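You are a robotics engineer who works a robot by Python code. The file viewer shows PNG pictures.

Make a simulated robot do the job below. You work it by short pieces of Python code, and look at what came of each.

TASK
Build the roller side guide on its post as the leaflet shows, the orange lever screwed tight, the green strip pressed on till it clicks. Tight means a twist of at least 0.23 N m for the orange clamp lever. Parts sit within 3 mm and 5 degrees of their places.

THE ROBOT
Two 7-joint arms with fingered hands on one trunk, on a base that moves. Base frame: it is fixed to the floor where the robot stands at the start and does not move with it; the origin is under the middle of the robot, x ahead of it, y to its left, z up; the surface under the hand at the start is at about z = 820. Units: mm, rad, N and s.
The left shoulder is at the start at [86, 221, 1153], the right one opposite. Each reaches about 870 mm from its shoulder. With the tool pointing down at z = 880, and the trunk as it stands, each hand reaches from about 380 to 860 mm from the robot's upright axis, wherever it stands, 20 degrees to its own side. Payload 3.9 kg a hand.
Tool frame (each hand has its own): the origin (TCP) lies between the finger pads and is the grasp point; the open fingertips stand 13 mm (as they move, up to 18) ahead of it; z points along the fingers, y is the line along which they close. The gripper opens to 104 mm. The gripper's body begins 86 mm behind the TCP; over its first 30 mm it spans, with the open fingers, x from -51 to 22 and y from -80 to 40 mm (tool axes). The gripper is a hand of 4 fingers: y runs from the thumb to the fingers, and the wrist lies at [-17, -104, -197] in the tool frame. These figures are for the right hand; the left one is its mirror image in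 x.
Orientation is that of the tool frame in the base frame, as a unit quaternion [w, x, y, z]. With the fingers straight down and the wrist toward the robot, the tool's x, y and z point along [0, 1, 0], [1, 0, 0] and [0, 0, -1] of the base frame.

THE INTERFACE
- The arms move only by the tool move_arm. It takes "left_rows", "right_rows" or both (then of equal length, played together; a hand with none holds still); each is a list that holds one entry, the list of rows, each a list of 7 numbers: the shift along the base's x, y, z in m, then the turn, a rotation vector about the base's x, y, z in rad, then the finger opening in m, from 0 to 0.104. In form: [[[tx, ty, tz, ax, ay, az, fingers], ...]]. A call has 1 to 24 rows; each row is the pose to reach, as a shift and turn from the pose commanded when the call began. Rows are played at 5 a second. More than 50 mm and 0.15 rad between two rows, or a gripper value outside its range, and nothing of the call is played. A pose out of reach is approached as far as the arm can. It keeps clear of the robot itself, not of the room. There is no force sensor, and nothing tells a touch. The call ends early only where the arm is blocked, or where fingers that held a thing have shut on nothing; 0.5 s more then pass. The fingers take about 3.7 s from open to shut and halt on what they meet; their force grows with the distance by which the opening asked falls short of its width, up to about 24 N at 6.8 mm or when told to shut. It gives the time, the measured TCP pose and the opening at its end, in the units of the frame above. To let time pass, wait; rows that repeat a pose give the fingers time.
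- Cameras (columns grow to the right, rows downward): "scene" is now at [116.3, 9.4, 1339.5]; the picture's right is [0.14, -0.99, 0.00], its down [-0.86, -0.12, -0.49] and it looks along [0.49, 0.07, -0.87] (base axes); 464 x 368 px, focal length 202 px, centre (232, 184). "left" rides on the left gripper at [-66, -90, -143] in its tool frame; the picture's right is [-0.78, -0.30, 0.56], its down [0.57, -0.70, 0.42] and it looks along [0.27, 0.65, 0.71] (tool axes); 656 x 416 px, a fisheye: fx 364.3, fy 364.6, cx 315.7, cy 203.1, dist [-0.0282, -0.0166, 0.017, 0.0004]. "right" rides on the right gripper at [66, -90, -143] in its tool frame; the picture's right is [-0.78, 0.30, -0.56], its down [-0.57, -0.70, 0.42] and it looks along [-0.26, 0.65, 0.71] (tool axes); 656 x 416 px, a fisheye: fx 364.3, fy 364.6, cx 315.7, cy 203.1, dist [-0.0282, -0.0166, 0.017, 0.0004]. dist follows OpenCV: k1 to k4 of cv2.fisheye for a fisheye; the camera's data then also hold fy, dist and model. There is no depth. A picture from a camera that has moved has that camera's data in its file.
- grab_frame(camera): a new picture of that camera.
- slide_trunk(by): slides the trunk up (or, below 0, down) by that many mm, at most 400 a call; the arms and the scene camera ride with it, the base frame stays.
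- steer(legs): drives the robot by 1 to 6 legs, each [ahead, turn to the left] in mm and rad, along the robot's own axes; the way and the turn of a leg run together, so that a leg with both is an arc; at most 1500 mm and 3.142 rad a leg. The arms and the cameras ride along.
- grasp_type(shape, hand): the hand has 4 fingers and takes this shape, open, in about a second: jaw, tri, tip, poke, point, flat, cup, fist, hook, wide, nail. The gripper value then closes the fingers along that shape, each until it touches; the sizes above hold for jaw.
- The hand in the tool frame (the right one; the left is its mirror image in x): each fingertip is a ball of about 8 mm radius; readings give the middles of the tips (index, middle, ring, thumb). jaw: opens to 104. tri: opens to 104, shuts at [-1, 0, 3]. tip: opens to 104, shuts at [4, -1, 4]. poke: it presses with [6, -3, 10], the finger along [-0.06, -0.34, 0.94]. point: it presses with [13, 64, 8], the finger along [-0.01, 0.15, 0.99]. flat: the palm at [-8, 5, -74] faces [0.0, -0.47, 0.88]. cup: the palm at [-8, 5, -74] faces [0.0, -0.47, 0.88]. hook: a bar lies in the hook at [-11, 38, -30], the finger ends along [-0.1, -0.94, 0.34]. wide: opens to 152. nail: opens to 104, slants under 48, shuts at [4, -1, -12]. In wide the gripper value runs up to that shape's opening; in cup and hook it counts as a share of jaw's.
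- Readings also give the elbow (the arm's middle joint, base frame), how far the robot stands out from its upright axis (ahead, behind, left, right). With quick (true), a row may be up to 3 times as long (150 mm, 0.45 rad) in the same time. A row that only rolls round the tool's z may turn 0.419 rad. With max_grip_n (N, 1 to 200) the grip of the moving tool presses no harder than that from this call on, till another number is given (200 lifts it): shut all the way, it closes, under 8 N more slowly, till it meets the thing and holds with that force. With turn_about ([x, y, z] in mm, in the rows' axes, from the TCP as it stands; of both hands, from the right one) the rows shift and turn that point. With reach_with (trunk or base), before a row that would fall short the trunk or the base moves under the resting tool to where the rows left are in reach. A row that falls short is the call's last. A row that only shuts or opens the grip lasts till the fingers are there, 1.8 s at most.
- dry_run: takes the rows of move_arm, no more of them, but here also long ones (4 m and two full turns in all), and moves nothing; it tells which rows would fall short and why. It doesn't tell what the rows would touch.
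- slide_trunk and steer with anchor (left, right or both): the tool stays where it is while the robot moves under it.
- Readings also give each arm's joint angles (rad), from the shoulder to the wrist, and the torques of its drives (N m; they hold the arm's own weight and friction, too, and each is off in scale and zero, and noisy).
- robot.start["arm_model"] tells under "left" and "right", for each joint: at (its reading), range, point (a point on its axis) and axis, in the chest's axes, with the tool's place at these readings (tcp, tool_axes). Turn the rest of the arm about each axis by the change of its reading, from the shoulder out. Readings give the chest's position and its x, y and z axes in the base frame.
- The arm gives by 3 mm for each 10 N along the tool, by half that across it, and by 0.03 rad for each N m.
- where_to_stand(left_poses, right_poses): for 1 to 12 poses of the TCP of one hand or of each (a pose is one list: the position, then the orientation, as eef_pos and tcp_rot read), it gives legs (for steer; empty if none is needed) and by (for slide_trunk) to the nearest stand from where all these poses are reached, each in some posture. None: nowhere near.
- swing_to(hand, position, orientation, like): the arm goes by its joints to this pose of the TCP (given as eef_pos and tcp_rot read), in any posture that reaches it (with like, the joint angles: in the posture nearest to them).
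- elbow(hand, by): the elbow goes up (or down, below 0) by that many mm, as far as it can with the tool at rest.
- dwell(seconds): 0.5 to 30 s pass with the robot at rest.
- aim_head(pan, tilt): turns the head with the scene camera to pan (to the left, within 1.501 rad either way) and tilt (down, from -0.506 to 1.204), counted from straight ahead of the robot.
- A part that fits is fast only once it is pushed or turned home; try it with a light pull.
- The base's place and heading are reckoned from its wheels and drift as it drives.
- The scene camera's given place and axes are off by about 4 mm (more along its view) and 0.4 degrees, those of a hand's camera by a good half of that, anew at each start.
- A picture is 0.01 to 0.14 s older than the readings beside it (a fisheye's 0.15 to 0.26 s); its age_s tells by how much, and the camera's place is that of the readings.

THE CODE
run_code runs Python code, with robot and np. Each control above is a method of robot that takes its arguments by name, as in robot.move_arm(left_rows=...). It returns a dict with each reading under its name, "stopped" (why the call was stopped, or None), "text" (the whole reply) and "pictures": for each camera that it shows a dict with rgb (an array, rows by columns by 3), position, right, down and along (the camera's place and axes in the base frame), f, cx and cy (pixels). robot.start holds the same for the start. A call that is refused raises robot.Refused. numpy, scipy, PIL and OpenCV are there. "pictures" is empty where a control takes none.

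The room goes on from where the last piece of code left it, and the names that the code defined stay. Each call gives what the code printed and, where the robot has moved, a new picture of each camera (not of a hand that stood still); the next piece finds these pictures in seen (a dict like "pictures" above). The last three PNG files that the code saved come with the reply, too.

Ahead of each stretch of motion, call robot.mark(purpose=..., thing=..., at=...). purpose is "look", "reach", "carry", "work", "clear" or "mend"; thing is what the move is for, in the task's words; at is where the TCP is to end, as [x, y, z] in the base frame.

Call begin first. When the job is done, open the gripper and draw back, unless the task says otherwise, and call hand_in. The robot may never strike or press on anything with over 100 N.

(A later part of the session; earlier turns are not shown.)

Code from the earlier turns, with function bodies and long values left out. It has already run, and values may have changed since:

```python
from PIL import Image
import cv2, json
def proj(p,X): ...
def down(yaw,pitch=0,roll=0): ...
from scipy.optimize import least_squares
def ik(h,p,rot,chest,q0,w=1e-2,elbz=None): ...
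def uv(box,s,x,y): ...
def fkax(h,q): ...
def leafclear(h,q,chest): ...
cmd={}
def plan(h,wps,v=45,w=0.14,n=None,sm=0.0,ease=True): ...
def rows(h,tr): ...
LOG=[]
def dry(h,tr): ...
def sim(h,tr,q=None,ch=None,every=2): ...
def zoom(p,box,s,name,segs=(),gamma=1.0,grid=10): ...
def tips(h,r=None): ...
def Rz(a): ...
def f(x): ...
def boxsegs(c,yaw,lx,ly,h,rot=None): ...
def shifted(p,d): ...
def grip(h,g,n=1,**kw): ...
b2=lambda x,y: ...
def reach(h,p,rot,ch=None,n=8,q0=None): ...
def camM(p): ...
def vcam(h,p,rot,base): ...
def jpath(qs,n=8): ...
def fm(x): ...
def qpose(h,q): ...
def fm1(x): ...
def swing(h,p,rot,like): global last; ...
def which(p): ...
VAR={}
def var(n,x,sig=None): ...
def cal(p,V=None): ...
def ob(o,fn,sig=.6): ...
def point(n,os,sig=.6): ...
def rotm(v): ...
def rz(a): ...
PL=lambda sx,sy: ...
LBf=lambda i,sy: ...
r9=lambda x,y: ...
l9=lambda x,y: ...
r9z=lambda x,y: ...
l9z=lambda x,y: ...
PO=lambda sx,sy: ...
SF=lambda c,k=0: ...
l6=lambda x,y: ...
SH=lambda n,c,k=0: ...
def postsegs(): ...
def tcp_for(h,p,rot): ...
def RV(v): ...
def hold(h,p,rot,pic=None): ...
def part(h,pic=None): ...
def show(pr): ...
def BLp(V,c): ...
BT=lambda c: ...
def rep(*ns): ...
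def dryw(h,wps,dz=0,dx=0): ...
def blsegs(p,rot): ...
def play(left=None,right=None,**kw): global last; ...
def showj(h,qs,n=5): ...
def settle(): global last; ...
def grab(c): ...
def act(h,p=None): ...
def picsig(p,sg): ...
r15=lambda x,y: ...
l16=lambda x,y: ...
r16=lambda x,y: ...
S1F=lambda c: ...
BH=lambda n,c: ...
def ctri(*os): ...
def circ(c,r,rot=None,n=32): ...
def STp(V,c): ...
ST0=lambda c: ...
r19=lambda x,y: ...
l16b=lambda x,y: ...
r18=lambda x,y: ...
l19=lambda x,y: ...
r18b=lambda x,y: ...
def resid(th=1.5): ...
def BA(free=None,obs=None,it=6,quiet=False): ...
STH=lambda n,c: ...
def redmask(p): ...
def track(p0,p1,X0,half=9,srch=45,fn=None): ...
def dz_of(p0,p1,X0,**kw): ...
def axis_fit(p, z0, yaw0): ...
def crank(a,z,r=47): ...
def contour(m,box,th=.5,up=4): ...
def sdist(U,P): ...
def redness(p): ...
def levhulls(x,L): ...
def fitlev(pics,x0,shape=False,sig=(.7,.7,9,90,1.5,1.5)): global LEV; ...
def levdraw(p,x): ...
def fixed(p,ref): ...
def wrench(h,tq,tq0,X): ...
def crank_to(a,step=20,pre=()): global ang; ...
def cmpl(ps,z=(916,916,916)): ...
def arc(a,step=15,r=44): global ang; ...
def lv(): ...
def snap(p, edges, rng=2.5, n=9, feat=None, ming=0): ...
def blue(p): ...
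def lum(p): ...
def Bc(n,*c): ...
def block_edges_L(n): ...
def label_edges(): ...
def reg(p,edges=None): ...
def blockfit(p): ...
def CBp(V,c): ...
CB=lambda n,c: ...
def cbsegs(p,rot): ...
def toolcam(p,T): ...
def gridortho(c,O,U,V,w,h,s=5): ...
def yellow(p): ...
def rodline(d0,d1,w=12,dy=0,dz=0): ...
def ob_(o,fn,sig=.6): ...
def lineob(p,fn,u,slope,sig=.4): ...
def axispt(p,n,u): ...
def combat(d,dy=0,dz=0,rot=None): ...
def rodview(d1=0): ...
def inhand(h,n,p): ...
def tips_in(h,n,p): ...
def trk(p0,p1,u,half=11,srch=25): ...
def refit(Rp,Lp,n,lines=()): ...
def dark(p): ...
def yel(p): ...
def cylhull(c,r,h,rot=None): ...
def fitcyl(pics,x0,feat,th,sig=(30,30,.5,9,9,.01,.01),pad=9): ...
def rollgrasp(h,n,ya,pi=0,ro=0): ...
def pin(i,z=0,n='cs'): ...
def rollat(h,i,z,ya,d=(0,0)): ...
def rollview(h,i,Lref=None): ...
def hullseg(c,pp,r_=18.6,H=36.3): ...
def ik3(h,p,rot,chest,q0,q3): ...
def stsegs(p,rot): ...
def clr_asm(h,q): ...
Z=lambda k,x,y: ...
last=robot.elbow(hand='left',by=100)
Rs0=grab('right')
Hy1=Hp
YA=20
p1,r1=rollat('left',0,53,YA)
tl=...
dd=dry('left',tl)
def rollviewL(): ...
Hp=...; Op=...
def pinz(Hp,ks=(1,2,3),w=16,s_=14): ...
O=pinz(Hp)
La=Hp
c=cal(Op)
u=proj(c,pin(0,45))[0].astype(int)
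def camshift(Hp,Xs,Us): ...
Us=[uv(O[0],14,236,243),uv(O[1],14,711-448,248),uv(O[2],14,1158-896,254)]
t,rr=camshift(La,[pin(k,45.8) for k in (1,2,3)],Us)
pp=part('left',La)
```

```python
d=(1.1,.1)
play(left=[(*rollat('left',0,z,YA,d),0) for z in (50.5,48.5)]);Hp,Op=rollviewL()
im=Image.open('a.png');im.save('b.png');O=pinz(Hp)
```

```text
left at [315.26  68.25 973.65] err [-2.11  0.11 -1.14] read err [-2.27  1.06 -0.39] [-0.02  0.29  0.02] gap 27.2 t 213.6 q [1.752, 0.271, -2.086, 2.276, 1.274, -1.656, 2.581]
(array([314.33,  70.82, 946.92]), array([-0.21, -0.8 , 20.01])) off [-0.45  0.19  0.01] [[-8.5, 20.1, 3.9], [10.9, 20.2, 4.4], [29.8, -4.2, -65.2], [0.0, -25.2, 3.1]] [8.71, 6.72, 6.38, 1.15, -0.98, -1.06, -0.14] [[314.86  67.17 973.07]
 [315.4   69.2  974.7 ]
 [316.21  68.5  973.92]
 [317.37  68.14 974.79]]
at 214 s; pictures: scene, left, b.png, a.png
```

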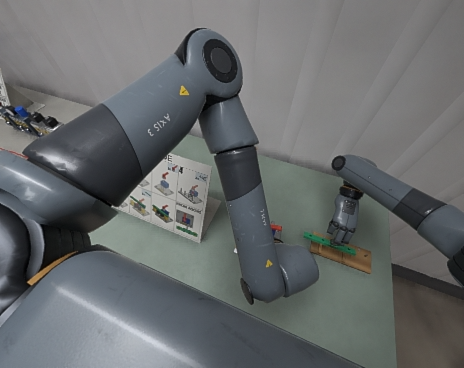

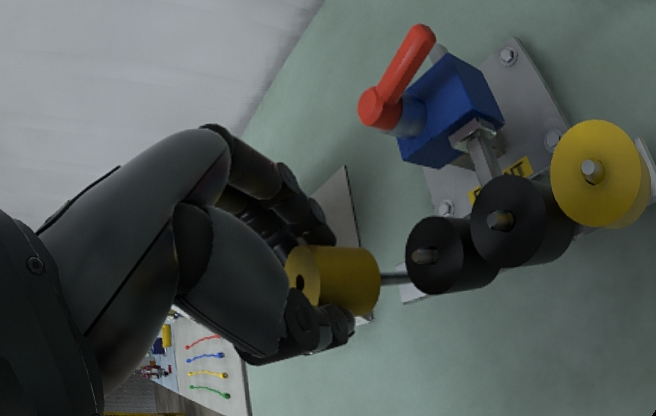

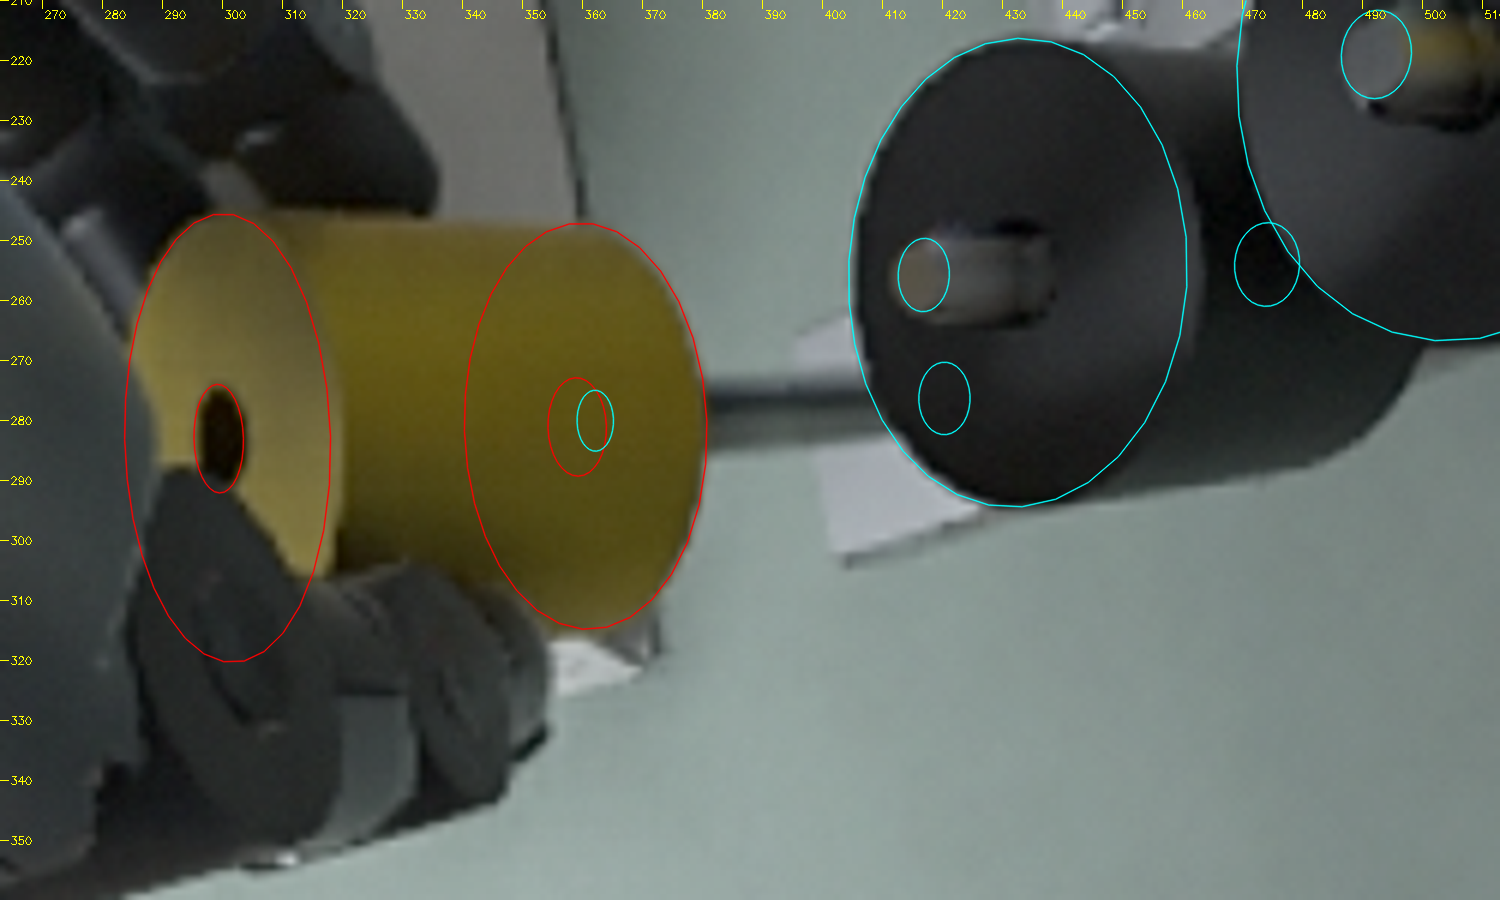

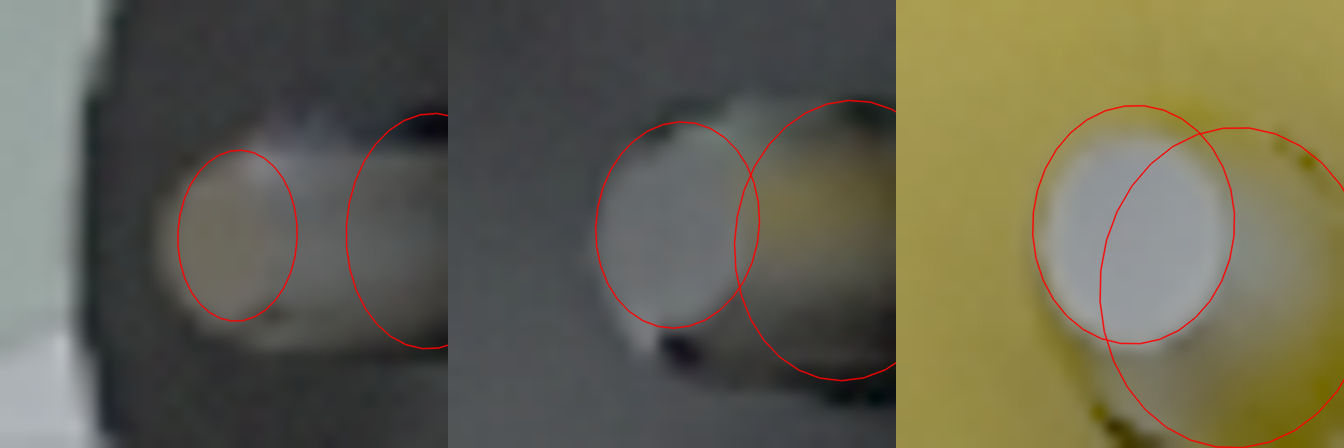

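```python
d=(1.1,.2)
play(left=[(*rollat('left',0,z,YA,d),0) for z in (45.5,42,38.5)]);Hp,Op=rollviewL()
```

```text
left at [317.55  67.94 964.01] err [-0.01 -0.3  -0.78] read err [ 0.24 -0.64 -0.79] [-0.04  0.19  0.01] gap 27.2 t 215.0 q [1.735, 0.255, -2.105, 2.251, 1.257, -1.646, 2.581]
(array([315.85,  70.53, 936.8 ]), array([-0.27, -0.85, 20.02])) off [ 0.87 -0.09  0.01] [[-8.5, 20.1, 3.9], [10.9, 20.2, 4.4], [29.8, -4.2, -65.2], [0.0, -25.2, 3.1]] [8.1, 6.85, 6.28, 1.21, -0.96, -1.05, -0.14] [[317.06  67.69 963.03]
 [317.6   67.7  964.  ]
 [317.59  68.31 964.2 ]
 [317.56  68.24 964.79]]
at 216 s; pictures: scene, left, a.png
```

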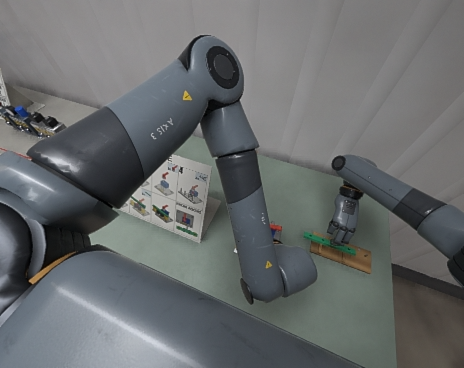

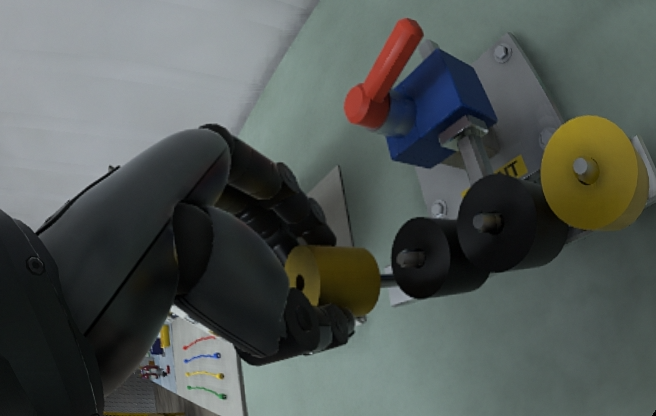

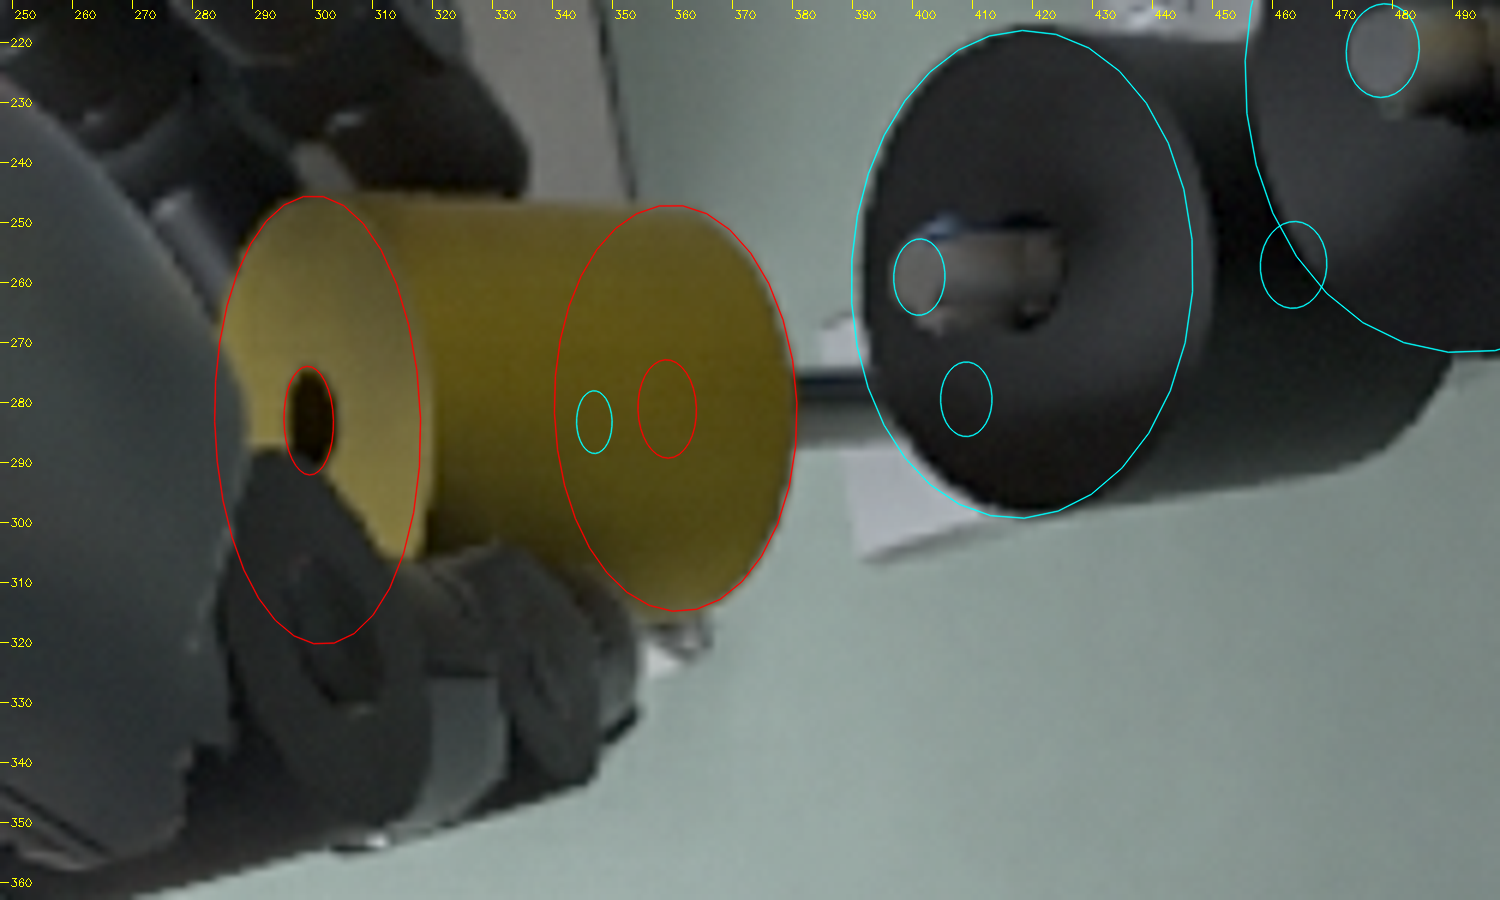

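```python
Lb=Hp;d=(.2,.2)
if play(left=[(*rollat('left',0,z,YA,d),0) for z in (29,18,8,3,1.0)]):
    print(last['left_joint torques'],last['left_fingertips'])
    if abs(act('left')[0][2]-cmd['left'][0][2])<1.5:
        robot.mark(purpose='clear',thing='yellow roller',at=cmd['left'][0].tolist());grip('left',46)
Lc=grab('left')
sg=[(circ(pin(k,z),r_),(0,255,255)) for k in range(4) for z,r_ in ((45.8,2.8),)]+[(circ(pin(k,35.5),18.6),(255,0,0)) for k in (0,1,2,3)]
zoom(cal(Lc),(250,0,656,340),3,'a.png',sg,gamma=.7)
zoom(cal(Lc),(370,70,510,200),7,'b.png',[],gamma=.6);
```

```text
left at [317.24  68.09 927.7 ] err [-0.14 -0.12  0.4 ] read err [ 0.22 -0.21  0.71] [0.08 0.23 0.03] gap 27.3 t 217.2 q [1.609, 0.216, -2.155, 2.154, 1.162, -1.663, 2.578]
[8.06, 4.35, 5.96, 1.22, -1.12, -0.93, -0.13] [[-8.5, 21.3, 4.5], [10.9, 20.2, 4.4], [29.8, -4.2, -65.2], [0.0, -25.2, 3.1]]
left at [317.13  68.   927.7 ] err [-0.25 -0.21  0.4 ] read err [ 0.12 -0.31  0.81] [-0.01  0.23  0.02] gap 45.0 t 218.7 q [1.609, 0.216, -2.155, 2.154, 1.162, -1.662, 2.578]
at 219 s; pictures: scene, left, a.png, b.png
```

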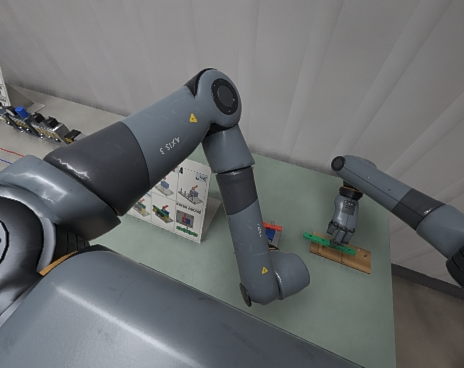

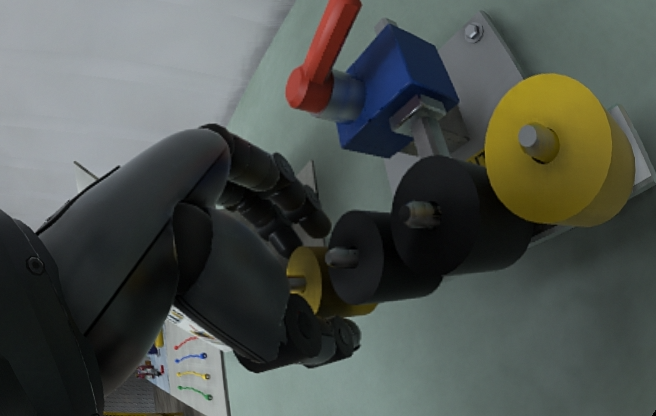

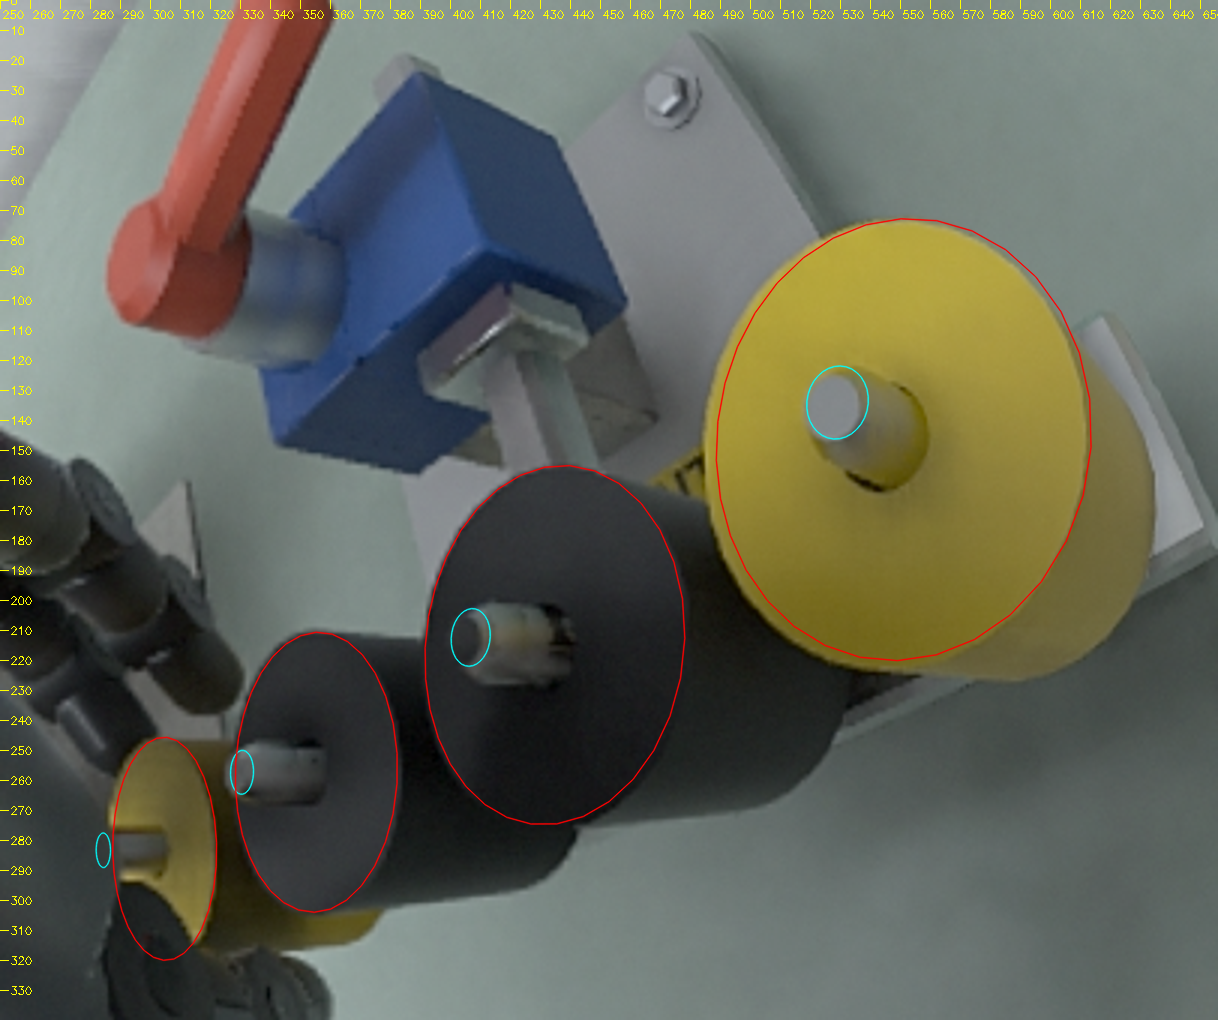

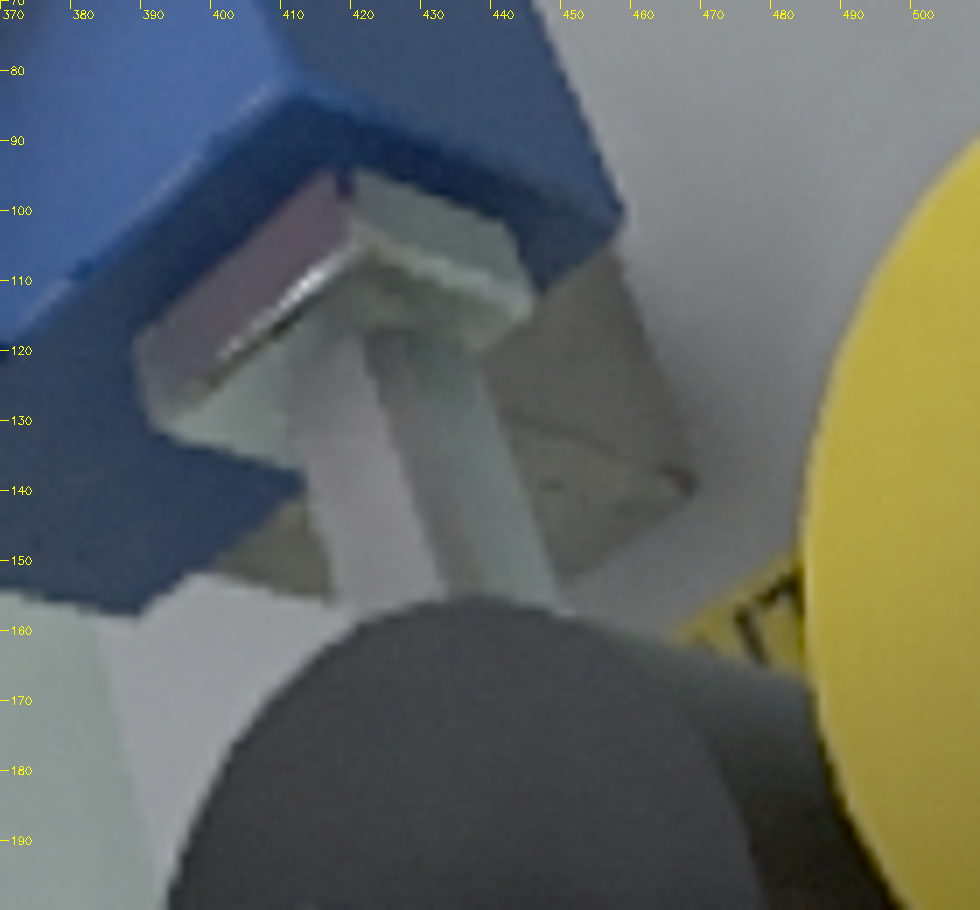

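```python
hm=np.array([[0,205],[40,225],[110,160],[210,118],[280,150],[335,215],[305,255],[300,290],[365,325],[365,365],[300,380],[240,380],[170,330],[105,416],[0,416]],np.float32)
ql=np.array(last['left_joint angles']);ch=last['chest position'];out=[]
Xs=np.array([pin(0,45.8)+[0,22,0]]+[pin(k,45.8) for k in range(4)]+[pin(3,60)-[0,22,0]])
for x in (260,290,320):
  for y in (140,170):
    for z in (900,930,960):
      for ya in (-45,-30,-15,0):
        for ro in (15,30,45):
          for pi_ in (-10,0,10):
            p_=np.array([x,y,z],float);r_=down(ya,pi_,ro);c=vcam('left',p_,r_,Lc);U=proj(c,Xs)
            mg=min(U.min(0).min(),(656-U[:,0]).min(),(416-U[:,1]).min(),min(-cv2.pointPolygonTest(hm,(float(a),float(b)),True) for a,b in U))
            if mg<20: continue
            w=p_+r_.apply([17,-104,-197])
            if np.linalg.norm(w-[86,221,1353])<285 or w[0]<150: continue
            q,e,pts=ik('left',p_,r_,ch,ql,w=.05)
            if e>.5 or q[3]>2.42 or abs(q[5])>1.9: continue
            out.append((x,y,z,ya,pi_,ro,round(mg),leafclear('left',q,ch)[0].item(),min(clr_asm('left',q)).item(),np.round(c['position']).tolist(),w.round().tolist(),q.round(1).tolist()))
print(len(out))
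for o_ in out:
    if o_[7]>35 and o_[8]>25: print(*o_)
```

```text
0
at 219 s; pictures: none, as the robot has not moved
```

```python
for p_,r_ in (([300,175,925],down(-42,-6)),([300,160,930],down(-20,0,30)),([300,160,930],down(-40,0,20)),([300,160,930],down(-60,0,20)),([300,160,960],down(-80,0,0)),([340,150,980],down(-10,0,30))):
    p_=np.array(p_,float);c=vcam('left',p_,r_,Lc);w=p_+r_.apply([17,-104,-197]);print(proj(c,Xs).round().tolist(),c['position'].round(),w.round(),np.linalg.norm(w-[86,221,1353]))
```

```text
[[341.0, 120.0], [356.0, 91.0], [381.0, 44.0], [400.0, 8.0], [416.0, -21.0], [414.0, -45.0]] [ 178.  196. 1058.] [ 219.  271. 1110.] 281.48094004835025
[[317.0, 130.0], [331.0, 83.0], [358.0, -8.0], [383.0, -86.0], [403.0, -148.0], [390.0, -189.0]] [ 171.   70. 1021.] [ 174.  117. 1109.] 279.30099692589016
[[309.0, 136.0], [318.0, 97.0], [336.0, 27.0], [351.0, -29.0], [363.0, -72.0], [353.0, -101.0]] [ 160.  133. 1042.] [ 187.  187. 1121.] 255.41823241485082
[[283.0, 154.0], [285.0, 120.0], [289.0, 63.0], [293.0, 18.0], [297.0, -17.0], [284.0, -39.0]] [ 159.  182. 1042.] [ 203.  224. 1121.] 260.1315617052501
[[296.0, 196.0], [292.0, 171.0], [287.0, 129.0], [282.0, 95.0], [279.0, 68.0], [268.0, 48.0]] [ 219.  237. 1103.] [ 299.  265. 1157.] 292.6066411343159
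[[455.0, 217.0], [479.0, 174.0], [527.0, 81.0], [565.0, -9.0], [593.0, -89.0], [590.0, -148.0]] [ 229.   39. 1071.] [ 223.   86. 1159.] 273.3455010147452
at 219 s; pictures: none, as the robot has not moved
```

```python
Lp,Lr=np.array([305,165,945.]),down(-62,-8,0);c=vcam('left',Lp,Lr,Lc);print(proj(c,Xs).round().tolist(),c['position'].round())
tl=plan('left',[(cmd['left'][0]+[2,0,48],None,46),([335,130,975],down(0,0,24),46),([325,160,945],down(-30,-3,12),46),(Lp,Lr,46)],sm=.7)
print(dry('left',tl)[:250]);q=ql.copy()
for p_,r_,_ in tl:
    q,e,pts=ik('left',p_,r_,ch,q,w=.05);print(p_.round(),e.round(1),np.array(clr_asm('left',q)),leafclear('left',q,ch)[0],pts[3].round(),q)
zoom(cal(Rs0),(110,180,370,390),4,'a.png',stsegs(VAR['st0'][:3],RV(VAR['st0'][3:])),gamma=.7);
```

```text
[[326.0, 167.0], [332.0, 141.0], [341.0, 97.0], [349.0, 63.0], [355.0, 37.0], [349.0, 15.0]] [ 195.  230. 1074.]
every row is in reach
left fingertips at the last pose, as now bent (base frame): [[311.0, 133.0, 945.0], [329.0, 143.0, 945.0], [325.0, 192.0, 999.0], [290.0, 193.0, 938.0]]
[319.  70. 947.] 0.0 [9. 5.] 114.0 [ 379.  178. 1364.] [ 1.65  0.26 -2.13  2.21  1.17 -1.68  2.57]
[322.  81. 970.] 0.0 [26. 24.] 107.7 [ 380.  194. 1389.] [ 1.71  0.33 -2.14  2.32  1.12 -1.66  2.55]
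[328. 101. 975.] 0.0 [27. 37.] 92.0 [ 379.  212. 1409.] [ 1.76  0.41 -2.24  2.42  0.96 -1.59  2.52]
[332. 121. 974.] 0.0 [32. 48.] 76.3 [ 376.  228. 1426.] [ 1.81  0.47 -2.39  2.49  0.73 -1.5   2.51]
[333. 134. 969.] 0.0 [44. 53.] 67.5 [ 312.  394. 1295.] [ 1.16  0.92 -2.12  2.49  0.13 -1.74  1.92]
[331. 142. 963.] 0.0 [40. 53.] 63.9 [ 248.  445. 1265.] [ 0.87  1.1  -1.96  2.49 -0.15 -1.59  1.65]
[329. 149. 956.] 0.0 [35. 54.] 61.3 [ 219.  468. 1280.] [ 0.81  1.23 -1.96  2.49 -0.29 -1.37  1.58]
[326. 156. 949.] 0.0 [31. 55.] 59.2 [ 199.  484. 1303.] [ 0.81  1.34 -2.    2.48 -0.41 -1.14  1.56]
[323. 160. 946.] 0.0 [27. 55.] 60.0 [ 181.  494. 1324.] [ 0.81  1.44 -2.01  2.45 -0.51 -0.91  1.56]
[319. 162. 945.] 0.0 [23. 54.] 63.7 [ 167.  499. 1342.] [ 0.82  1.52 -2.01  2.42 -0.6  -0.69  1.58]
[314. 163. 945.] 0.0 [19. 54.] 68.3 [ 155.  503. 1354.] [ 0.81  1.58 -1.97  2.37 -0.7  -0.47  1.62]
[310. 164. 945.] 0.0 [16. 55.] 72.9 [ 144.  505. 1359.] [ 0.74  1.63 -1.85  2.31 -0.87 -0.25  1.75]
[307. 165. 945.] 0.0 [14. 57.] 76.7 [ 115.  510. 1344.] [ 0.35  1.63 -1.39  2.26 -0.93 -0.03  1.72]
[305. 165. 945.] 0.0 [14. 58.] 77.0 [ 105.  511. 1336.] [ 0.21  1.61 -1.23  2.24 -0.88  0.04  1.64]
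at 219 s; pictures: scene, a.png
```

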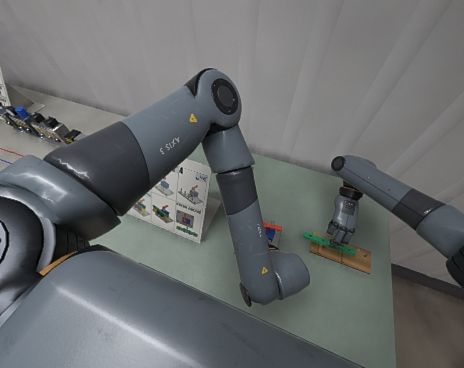

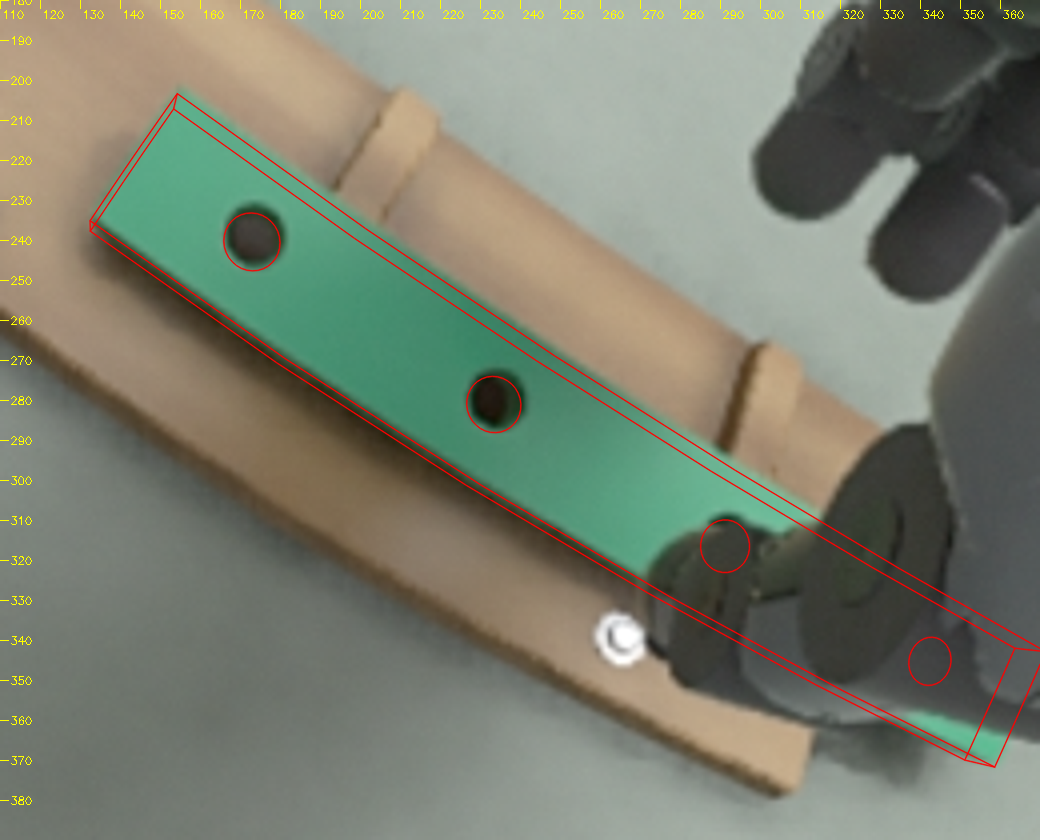

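```python
Lp,Lr=np.array([322,172,940.]),down(-56,-9,0);c=vcam('left',Lp,Lr,Lc);print(proj(c,Xs).round().tolist(),c['position'].round())
tl=plan('left',[(cmd['left'][0]+[2,0,46],None,46),([362,128,968],down(2,0,24),46),([362,155,942],down(-26,-3,10),46),(Lp,Lr,46)],sm=.7)
print(dry('left',tl)[:250]);q=ql.copy()
for p_,r_,_ in tl:
    q,e,pts=ik('left',p_,r_,ch,q,w=.05);print(p_.round(),e.round(1),np.array(clr_asm('left',q)),leafclear('left',q,ch)[0],pts[3].round(),q)
# fingertip height along the closing stroke
D=np.array([[l['right_finger_gap'],*np.array(l['right_fingertips'])[[0,1,3]][:,1:].ravel()] for l in LOG if l['right_shape']=='tri'])
for lo,hi in ((0,10),(10,22),(22,30),(30,46),(46,60)):
    m=(D[:,0]>lo)&(D[:,0]<=hi)
    if m.any(): print(lo,hi,m.sum(),D[m].mean(0))
```

```text
[[359.0, 144.0], [366.0, 118.0], [378.0, 74.0], [386.0, 41.0], [393.0, 15.0], [388.0, -8.0]] [ 205.  227. 1067.]
every row is in reach
left fingertips at the last pose, as now bent (base frame): [[331.0, 141.0, 941.0], [349.0, 152.0, 941.0], [338.0, 202.0, 993.0], [305.0, 198.0, 932.0]]
[320.  71. 947.] 0.0 [9. 4.] 113.3 [ 379.  179. 1364.] [ 1.65  0.26 -2.13  2.21  1.17 -1.67  2.57]
[330.  83. 967.] 0.0 [19. 22.] 103.7 [ 380.  197. 1391.] [ 1.72  0.35 -2.16  2.31  1.1  -1.64  2.53]
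[346. 105. 970.] 0.0 [13. 37.] 84.2 [ 378.  220. 1413.] [ 1.77  0.44 -2.28  2.39  0.91 -1.54  2.48]
[358. 124. 966.] 0.0 [24. 47.] 68.5 [ 374.  242. 1429.] [ 1.81  0.51 -2.43  2.44  0.66 -1.43  2.46]
[362. 135. 961.] 0.0 [38. 50.] 61.9 [ 370.  272. 1428.] [ 1.79  0.61 -2.55  2.45  0.4  -1.37  2.42]
[362. 142. 954.] 0.0 [51. 51.] 59.0 [ 349.  346. 1397.] [ 1.62  0.84 -2.55  2.44  0.09 -1.34  2.22]
[362. 149. 948.] 0.0 [55. 52.] 56.3 [ 319.  397. 1383.] [ 1.52  1.01 -2.55  2.42 -0.17 -1.21  2.09]
[359. 155. 943.] 0.0 [52. 53.] 54.1 [ 288.  430. 1380.] [ 1.45  1.16 -2.55  2.38 -0.38 -1.03  2.02]
[352. 159. 942.] 0.0 [44. 53.] 53.6 [ 261.  452. 1384.] [ 1.42  1.28 -2.55  2.34 -0.57 -0.83  2.01]
[342. 163. 941.] 0.0 [36. 54.] 54.4 [ 239.  466. 1390.] [ 1.41  1.37 -2.55  2.29 -0.78 -0.64  2.07]
[333. 167. 941.] 0.0 [29. 55.] 56.3 [ 218.  477. 1393.] [ 1.38  1.45 -2.49  2.22 -1.07 -0.44  2.24]
[325. 171. 940.] 0.0 [25. 58.] 58.5 [ 216.  477. 1400.] [ 1.42  1.47 -2.47  2.16 -1.43 -0.33  2.58]
[322. 172. 940.] 0.0 [24. 59.] 59.6 [ 223.  473. 1406.] [ 1.48  1.45 -2.5   2.14 -1.61 -0.32  2.77]
0 10 12 [  4.89   9.72   4.76   8.08   3.47 -13.09   3.01]
10 22 8 [ 15.59  13.17   3.39  15.06   3.49 -16.8    2.01]
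22 30 16 [ 26.51  20.11   4.    20.16   3.43 -24.75   3.17]
30 46 11 [ 43.55  29.23   3.96  28.96   4.71 -30.51   2.95]
46 60 7 [ 51.96  33.94   4.17  33.77   3.83 -35.1    3.2 ]
at 219 s; pictures: scene
```

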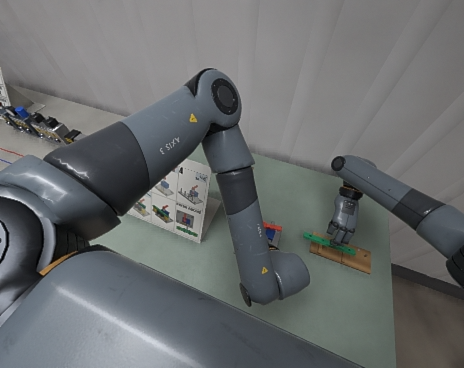

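```python
tl=plan('left',[(cmd['left'][0]+[2,0,52],None,46),([362,128,970],down(2,0,24),46),([362,155,942],down(-26,-3,10),46),(Lp,Lr,46)],sm=.6)
rs=down(180.15,-10);gs=np.array([495.0,-203.7,836.4])-rs.apply([0,-19,2.8]);print(gs)
trr=plan('right',[(gs+[2,0,18],rs,38),(gs,rs,38)],n=7,sm=.3)
trr=[tuple(cmd['right'])]*(len(tl)-len(trr))+trr
dd=robot.dry_run(left_rows=rows('left',tl),right_rows=rows('right',trr))['text'];print(dd)
if dd.startswith('every'):
    robot.mark(purpose='clear',thing='yellow roller',at=Lp.tolist());k=len(tl)-7
    tq0=np.array(last['right_joint torques'])
    robot.mark(purpose='reach',thing='green strip',at=gs.tolist())
    if play(left=tl,right=trr):
        settle();Rs1=grab('right');Ls1=grab('left');print(Rs1['est'],last['right_fingertips'],last['right_joint torques'],tq0)
        sg=stsegs(VAR['st0'][:3],RV(VAR['st0'][3:]))
        zoom(cal(Rs1),(130,130,400,360),4,'a.png',sg,gamma=.7)
        c=cal(Ls1);u=proj(c,gs)[0].astype(int);zoom(c,(u[0]-50,u[1]-40,u[0]+50,u[1]+40),9,'b.png',sg,gamma=.7)
```

```text
[ 476.77 -203.75  842.46]
every row is in reach
left fingertips at the last pose, as now bent (base frame): [[331.0, 141.0, 941.0], [349.0, 152.0, 941.0], [338.0, 202.0, 993.0], [305.0, 198.0, 932.0]]
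right fingertips at the last pose, as now bent (base frame): [[446.0, -214.0, 844.0], [446.0, -193.0, 844.0], [493.0, -174.0, 894.0], [507.0, -204.0, 834.0]]
left at [321.67 172.66 939.45] err [-0.33  0.66 -0.55] read err [-0.6  1.7 -1.6] [ 0.35 -0.03  0.06] gap 45.8 t 221.8 q [1.258, 1.559, -2.227, 2.164, -1.714, -0.187, 2.794]
right at [ 477.98 -204.03  843.42] err [ 1.2  -0.28  0.96] read err [1.23 0.15 1.94] [-0.35 -0.49  0.16] gap 38.4 t 221.8 q [0.955, 0.452, -1.306, 0.857, 1.693, -1.803, -2.59]
[[ 479.58 -203.9   842.74]
 [ 478.1  -203.7   844.4 ]
 [ 477.77 -205.48  844.08]
 [ 476.77 -203.75  842.46]] [[9.6, 25.8, 4.2], [-10.5, 26.8, 4.0], [-30.6, -7.0, -53.9], [0.4, -28.5, 2.1]] [15.48, 3.71, 3.53, 1.71, 0.04, -0.65, -0.04] [18.34  4.75  5.73  1.76 -0.24 -0.76 -0.02]
at 222 s; pictures: scene, right, left, a.png, b.png
```

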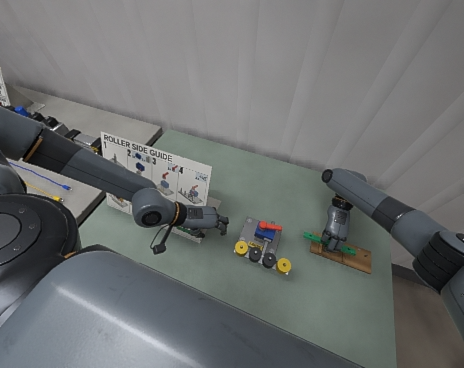

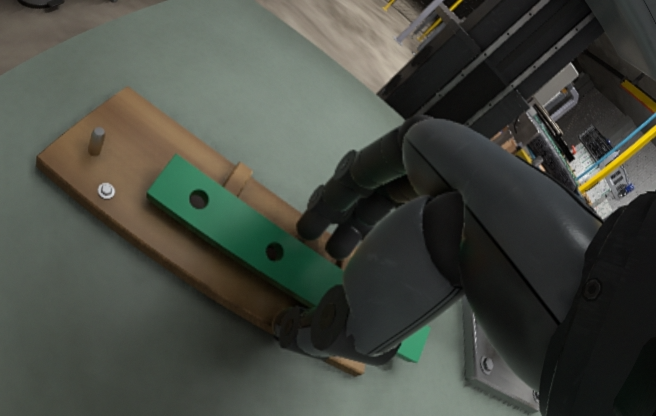

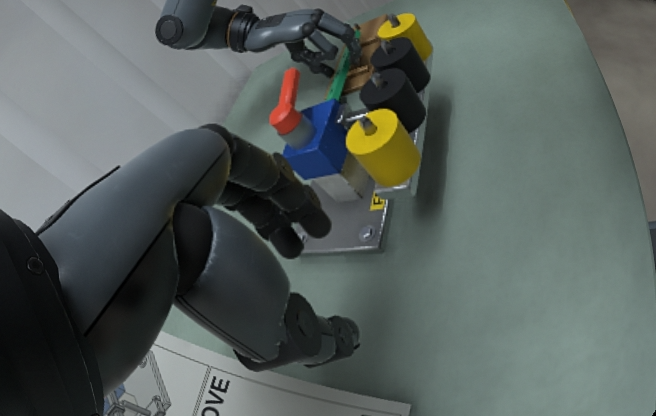

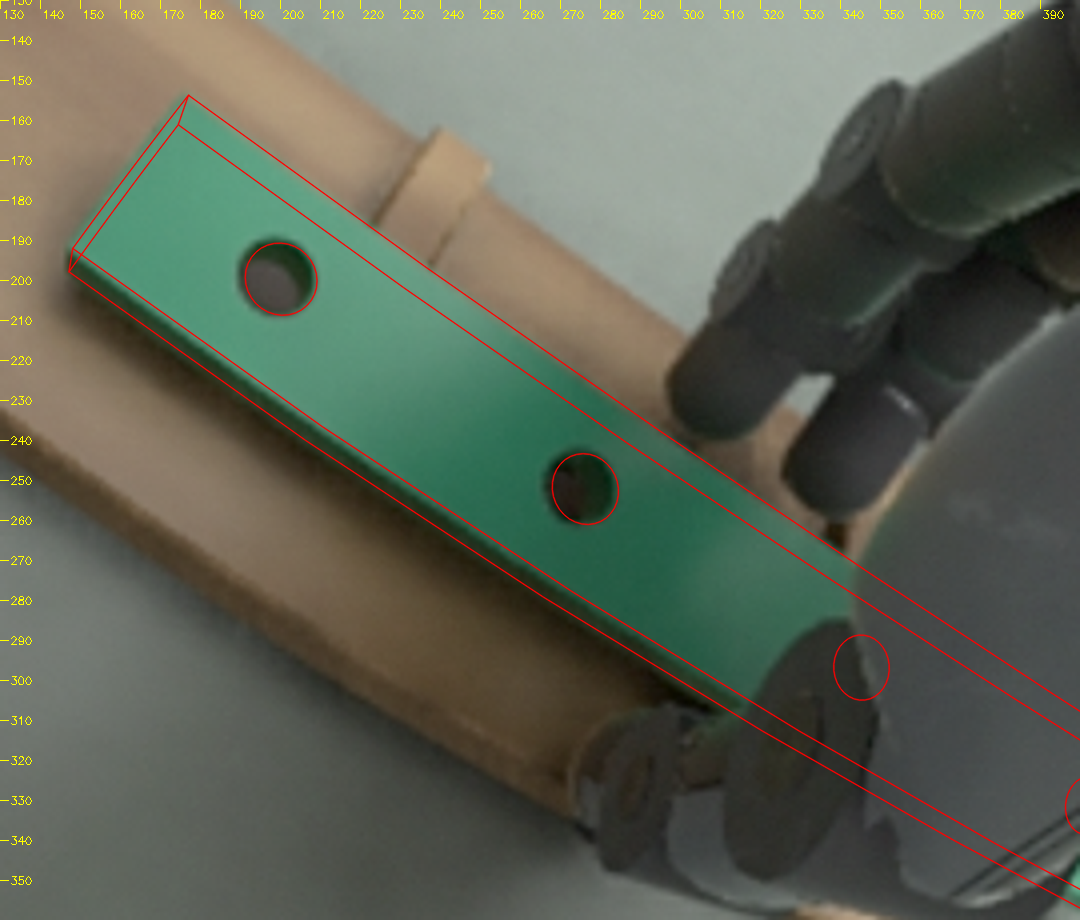

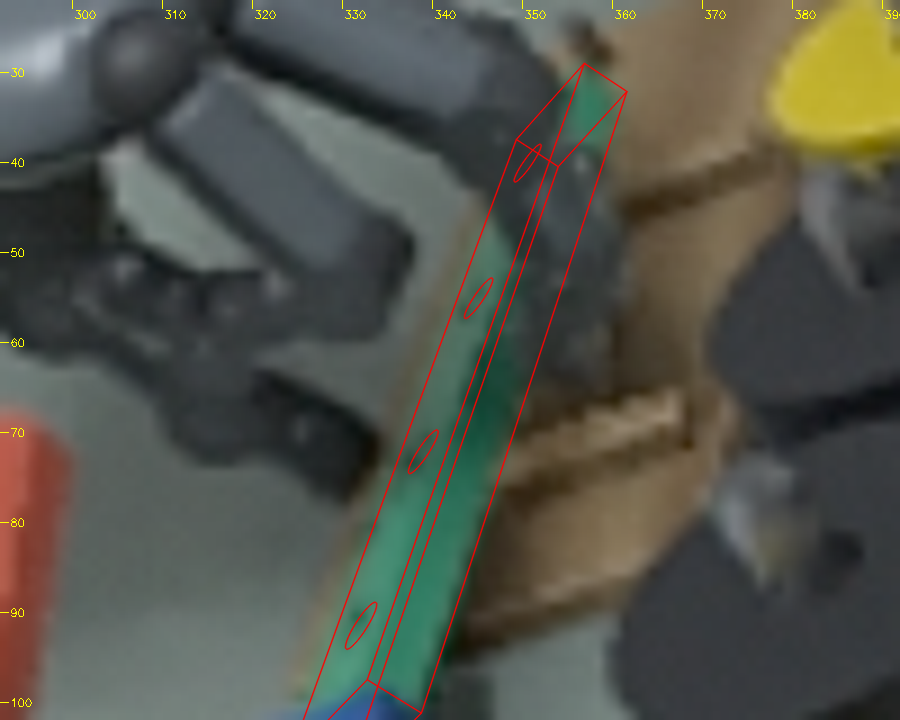

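```python
grip('right',0,max_grip_n=12);print(last['right_fingertips'],last['right_joint torques'])
Rs2=grab('right');Ls2=grab('left');print(Rs2['est'])
zoom(cal(Rs2),(130,130,450,380),4,'a.png',sg,gamma=.7)
c=cal(Ls2);u=proj(c,gs)[0].astype(int);zoom(c,(u[0]-50,u[1]-40,u[0]+50,u[1]+40),9,'b.png',[],gamma=.7);
```

```text
right at [ 478.71 -204.67  844.42] err [ 1.94 -0.92  1.96] read err [ 1.53 -0.35  1.44] [-0.37 -0.34  0.1 ] gap 13.8 t 224.4 q [0.956, 0.449, -1.306, 0.85, 1.693, -1.805, -2.592]
[[6.9, 7.5, 4.1], [-11.6, 8.5, 2.9], [-29.6, -6.6, -59.2], [-0.8, -27.5, 3.3]] [15.14, 2.75, 3.29, 1.48, 0.23, -0.99, -0.13]
[[ 479.93 -204.61  845.12]
 [ 478.3  -204.1   843.9 ]
 [ 477.91 -205.3   844.22]
 [ 476.77 -203.75  842.46]]
at 224 s; pictures: scene, right, a.png, b.png
```

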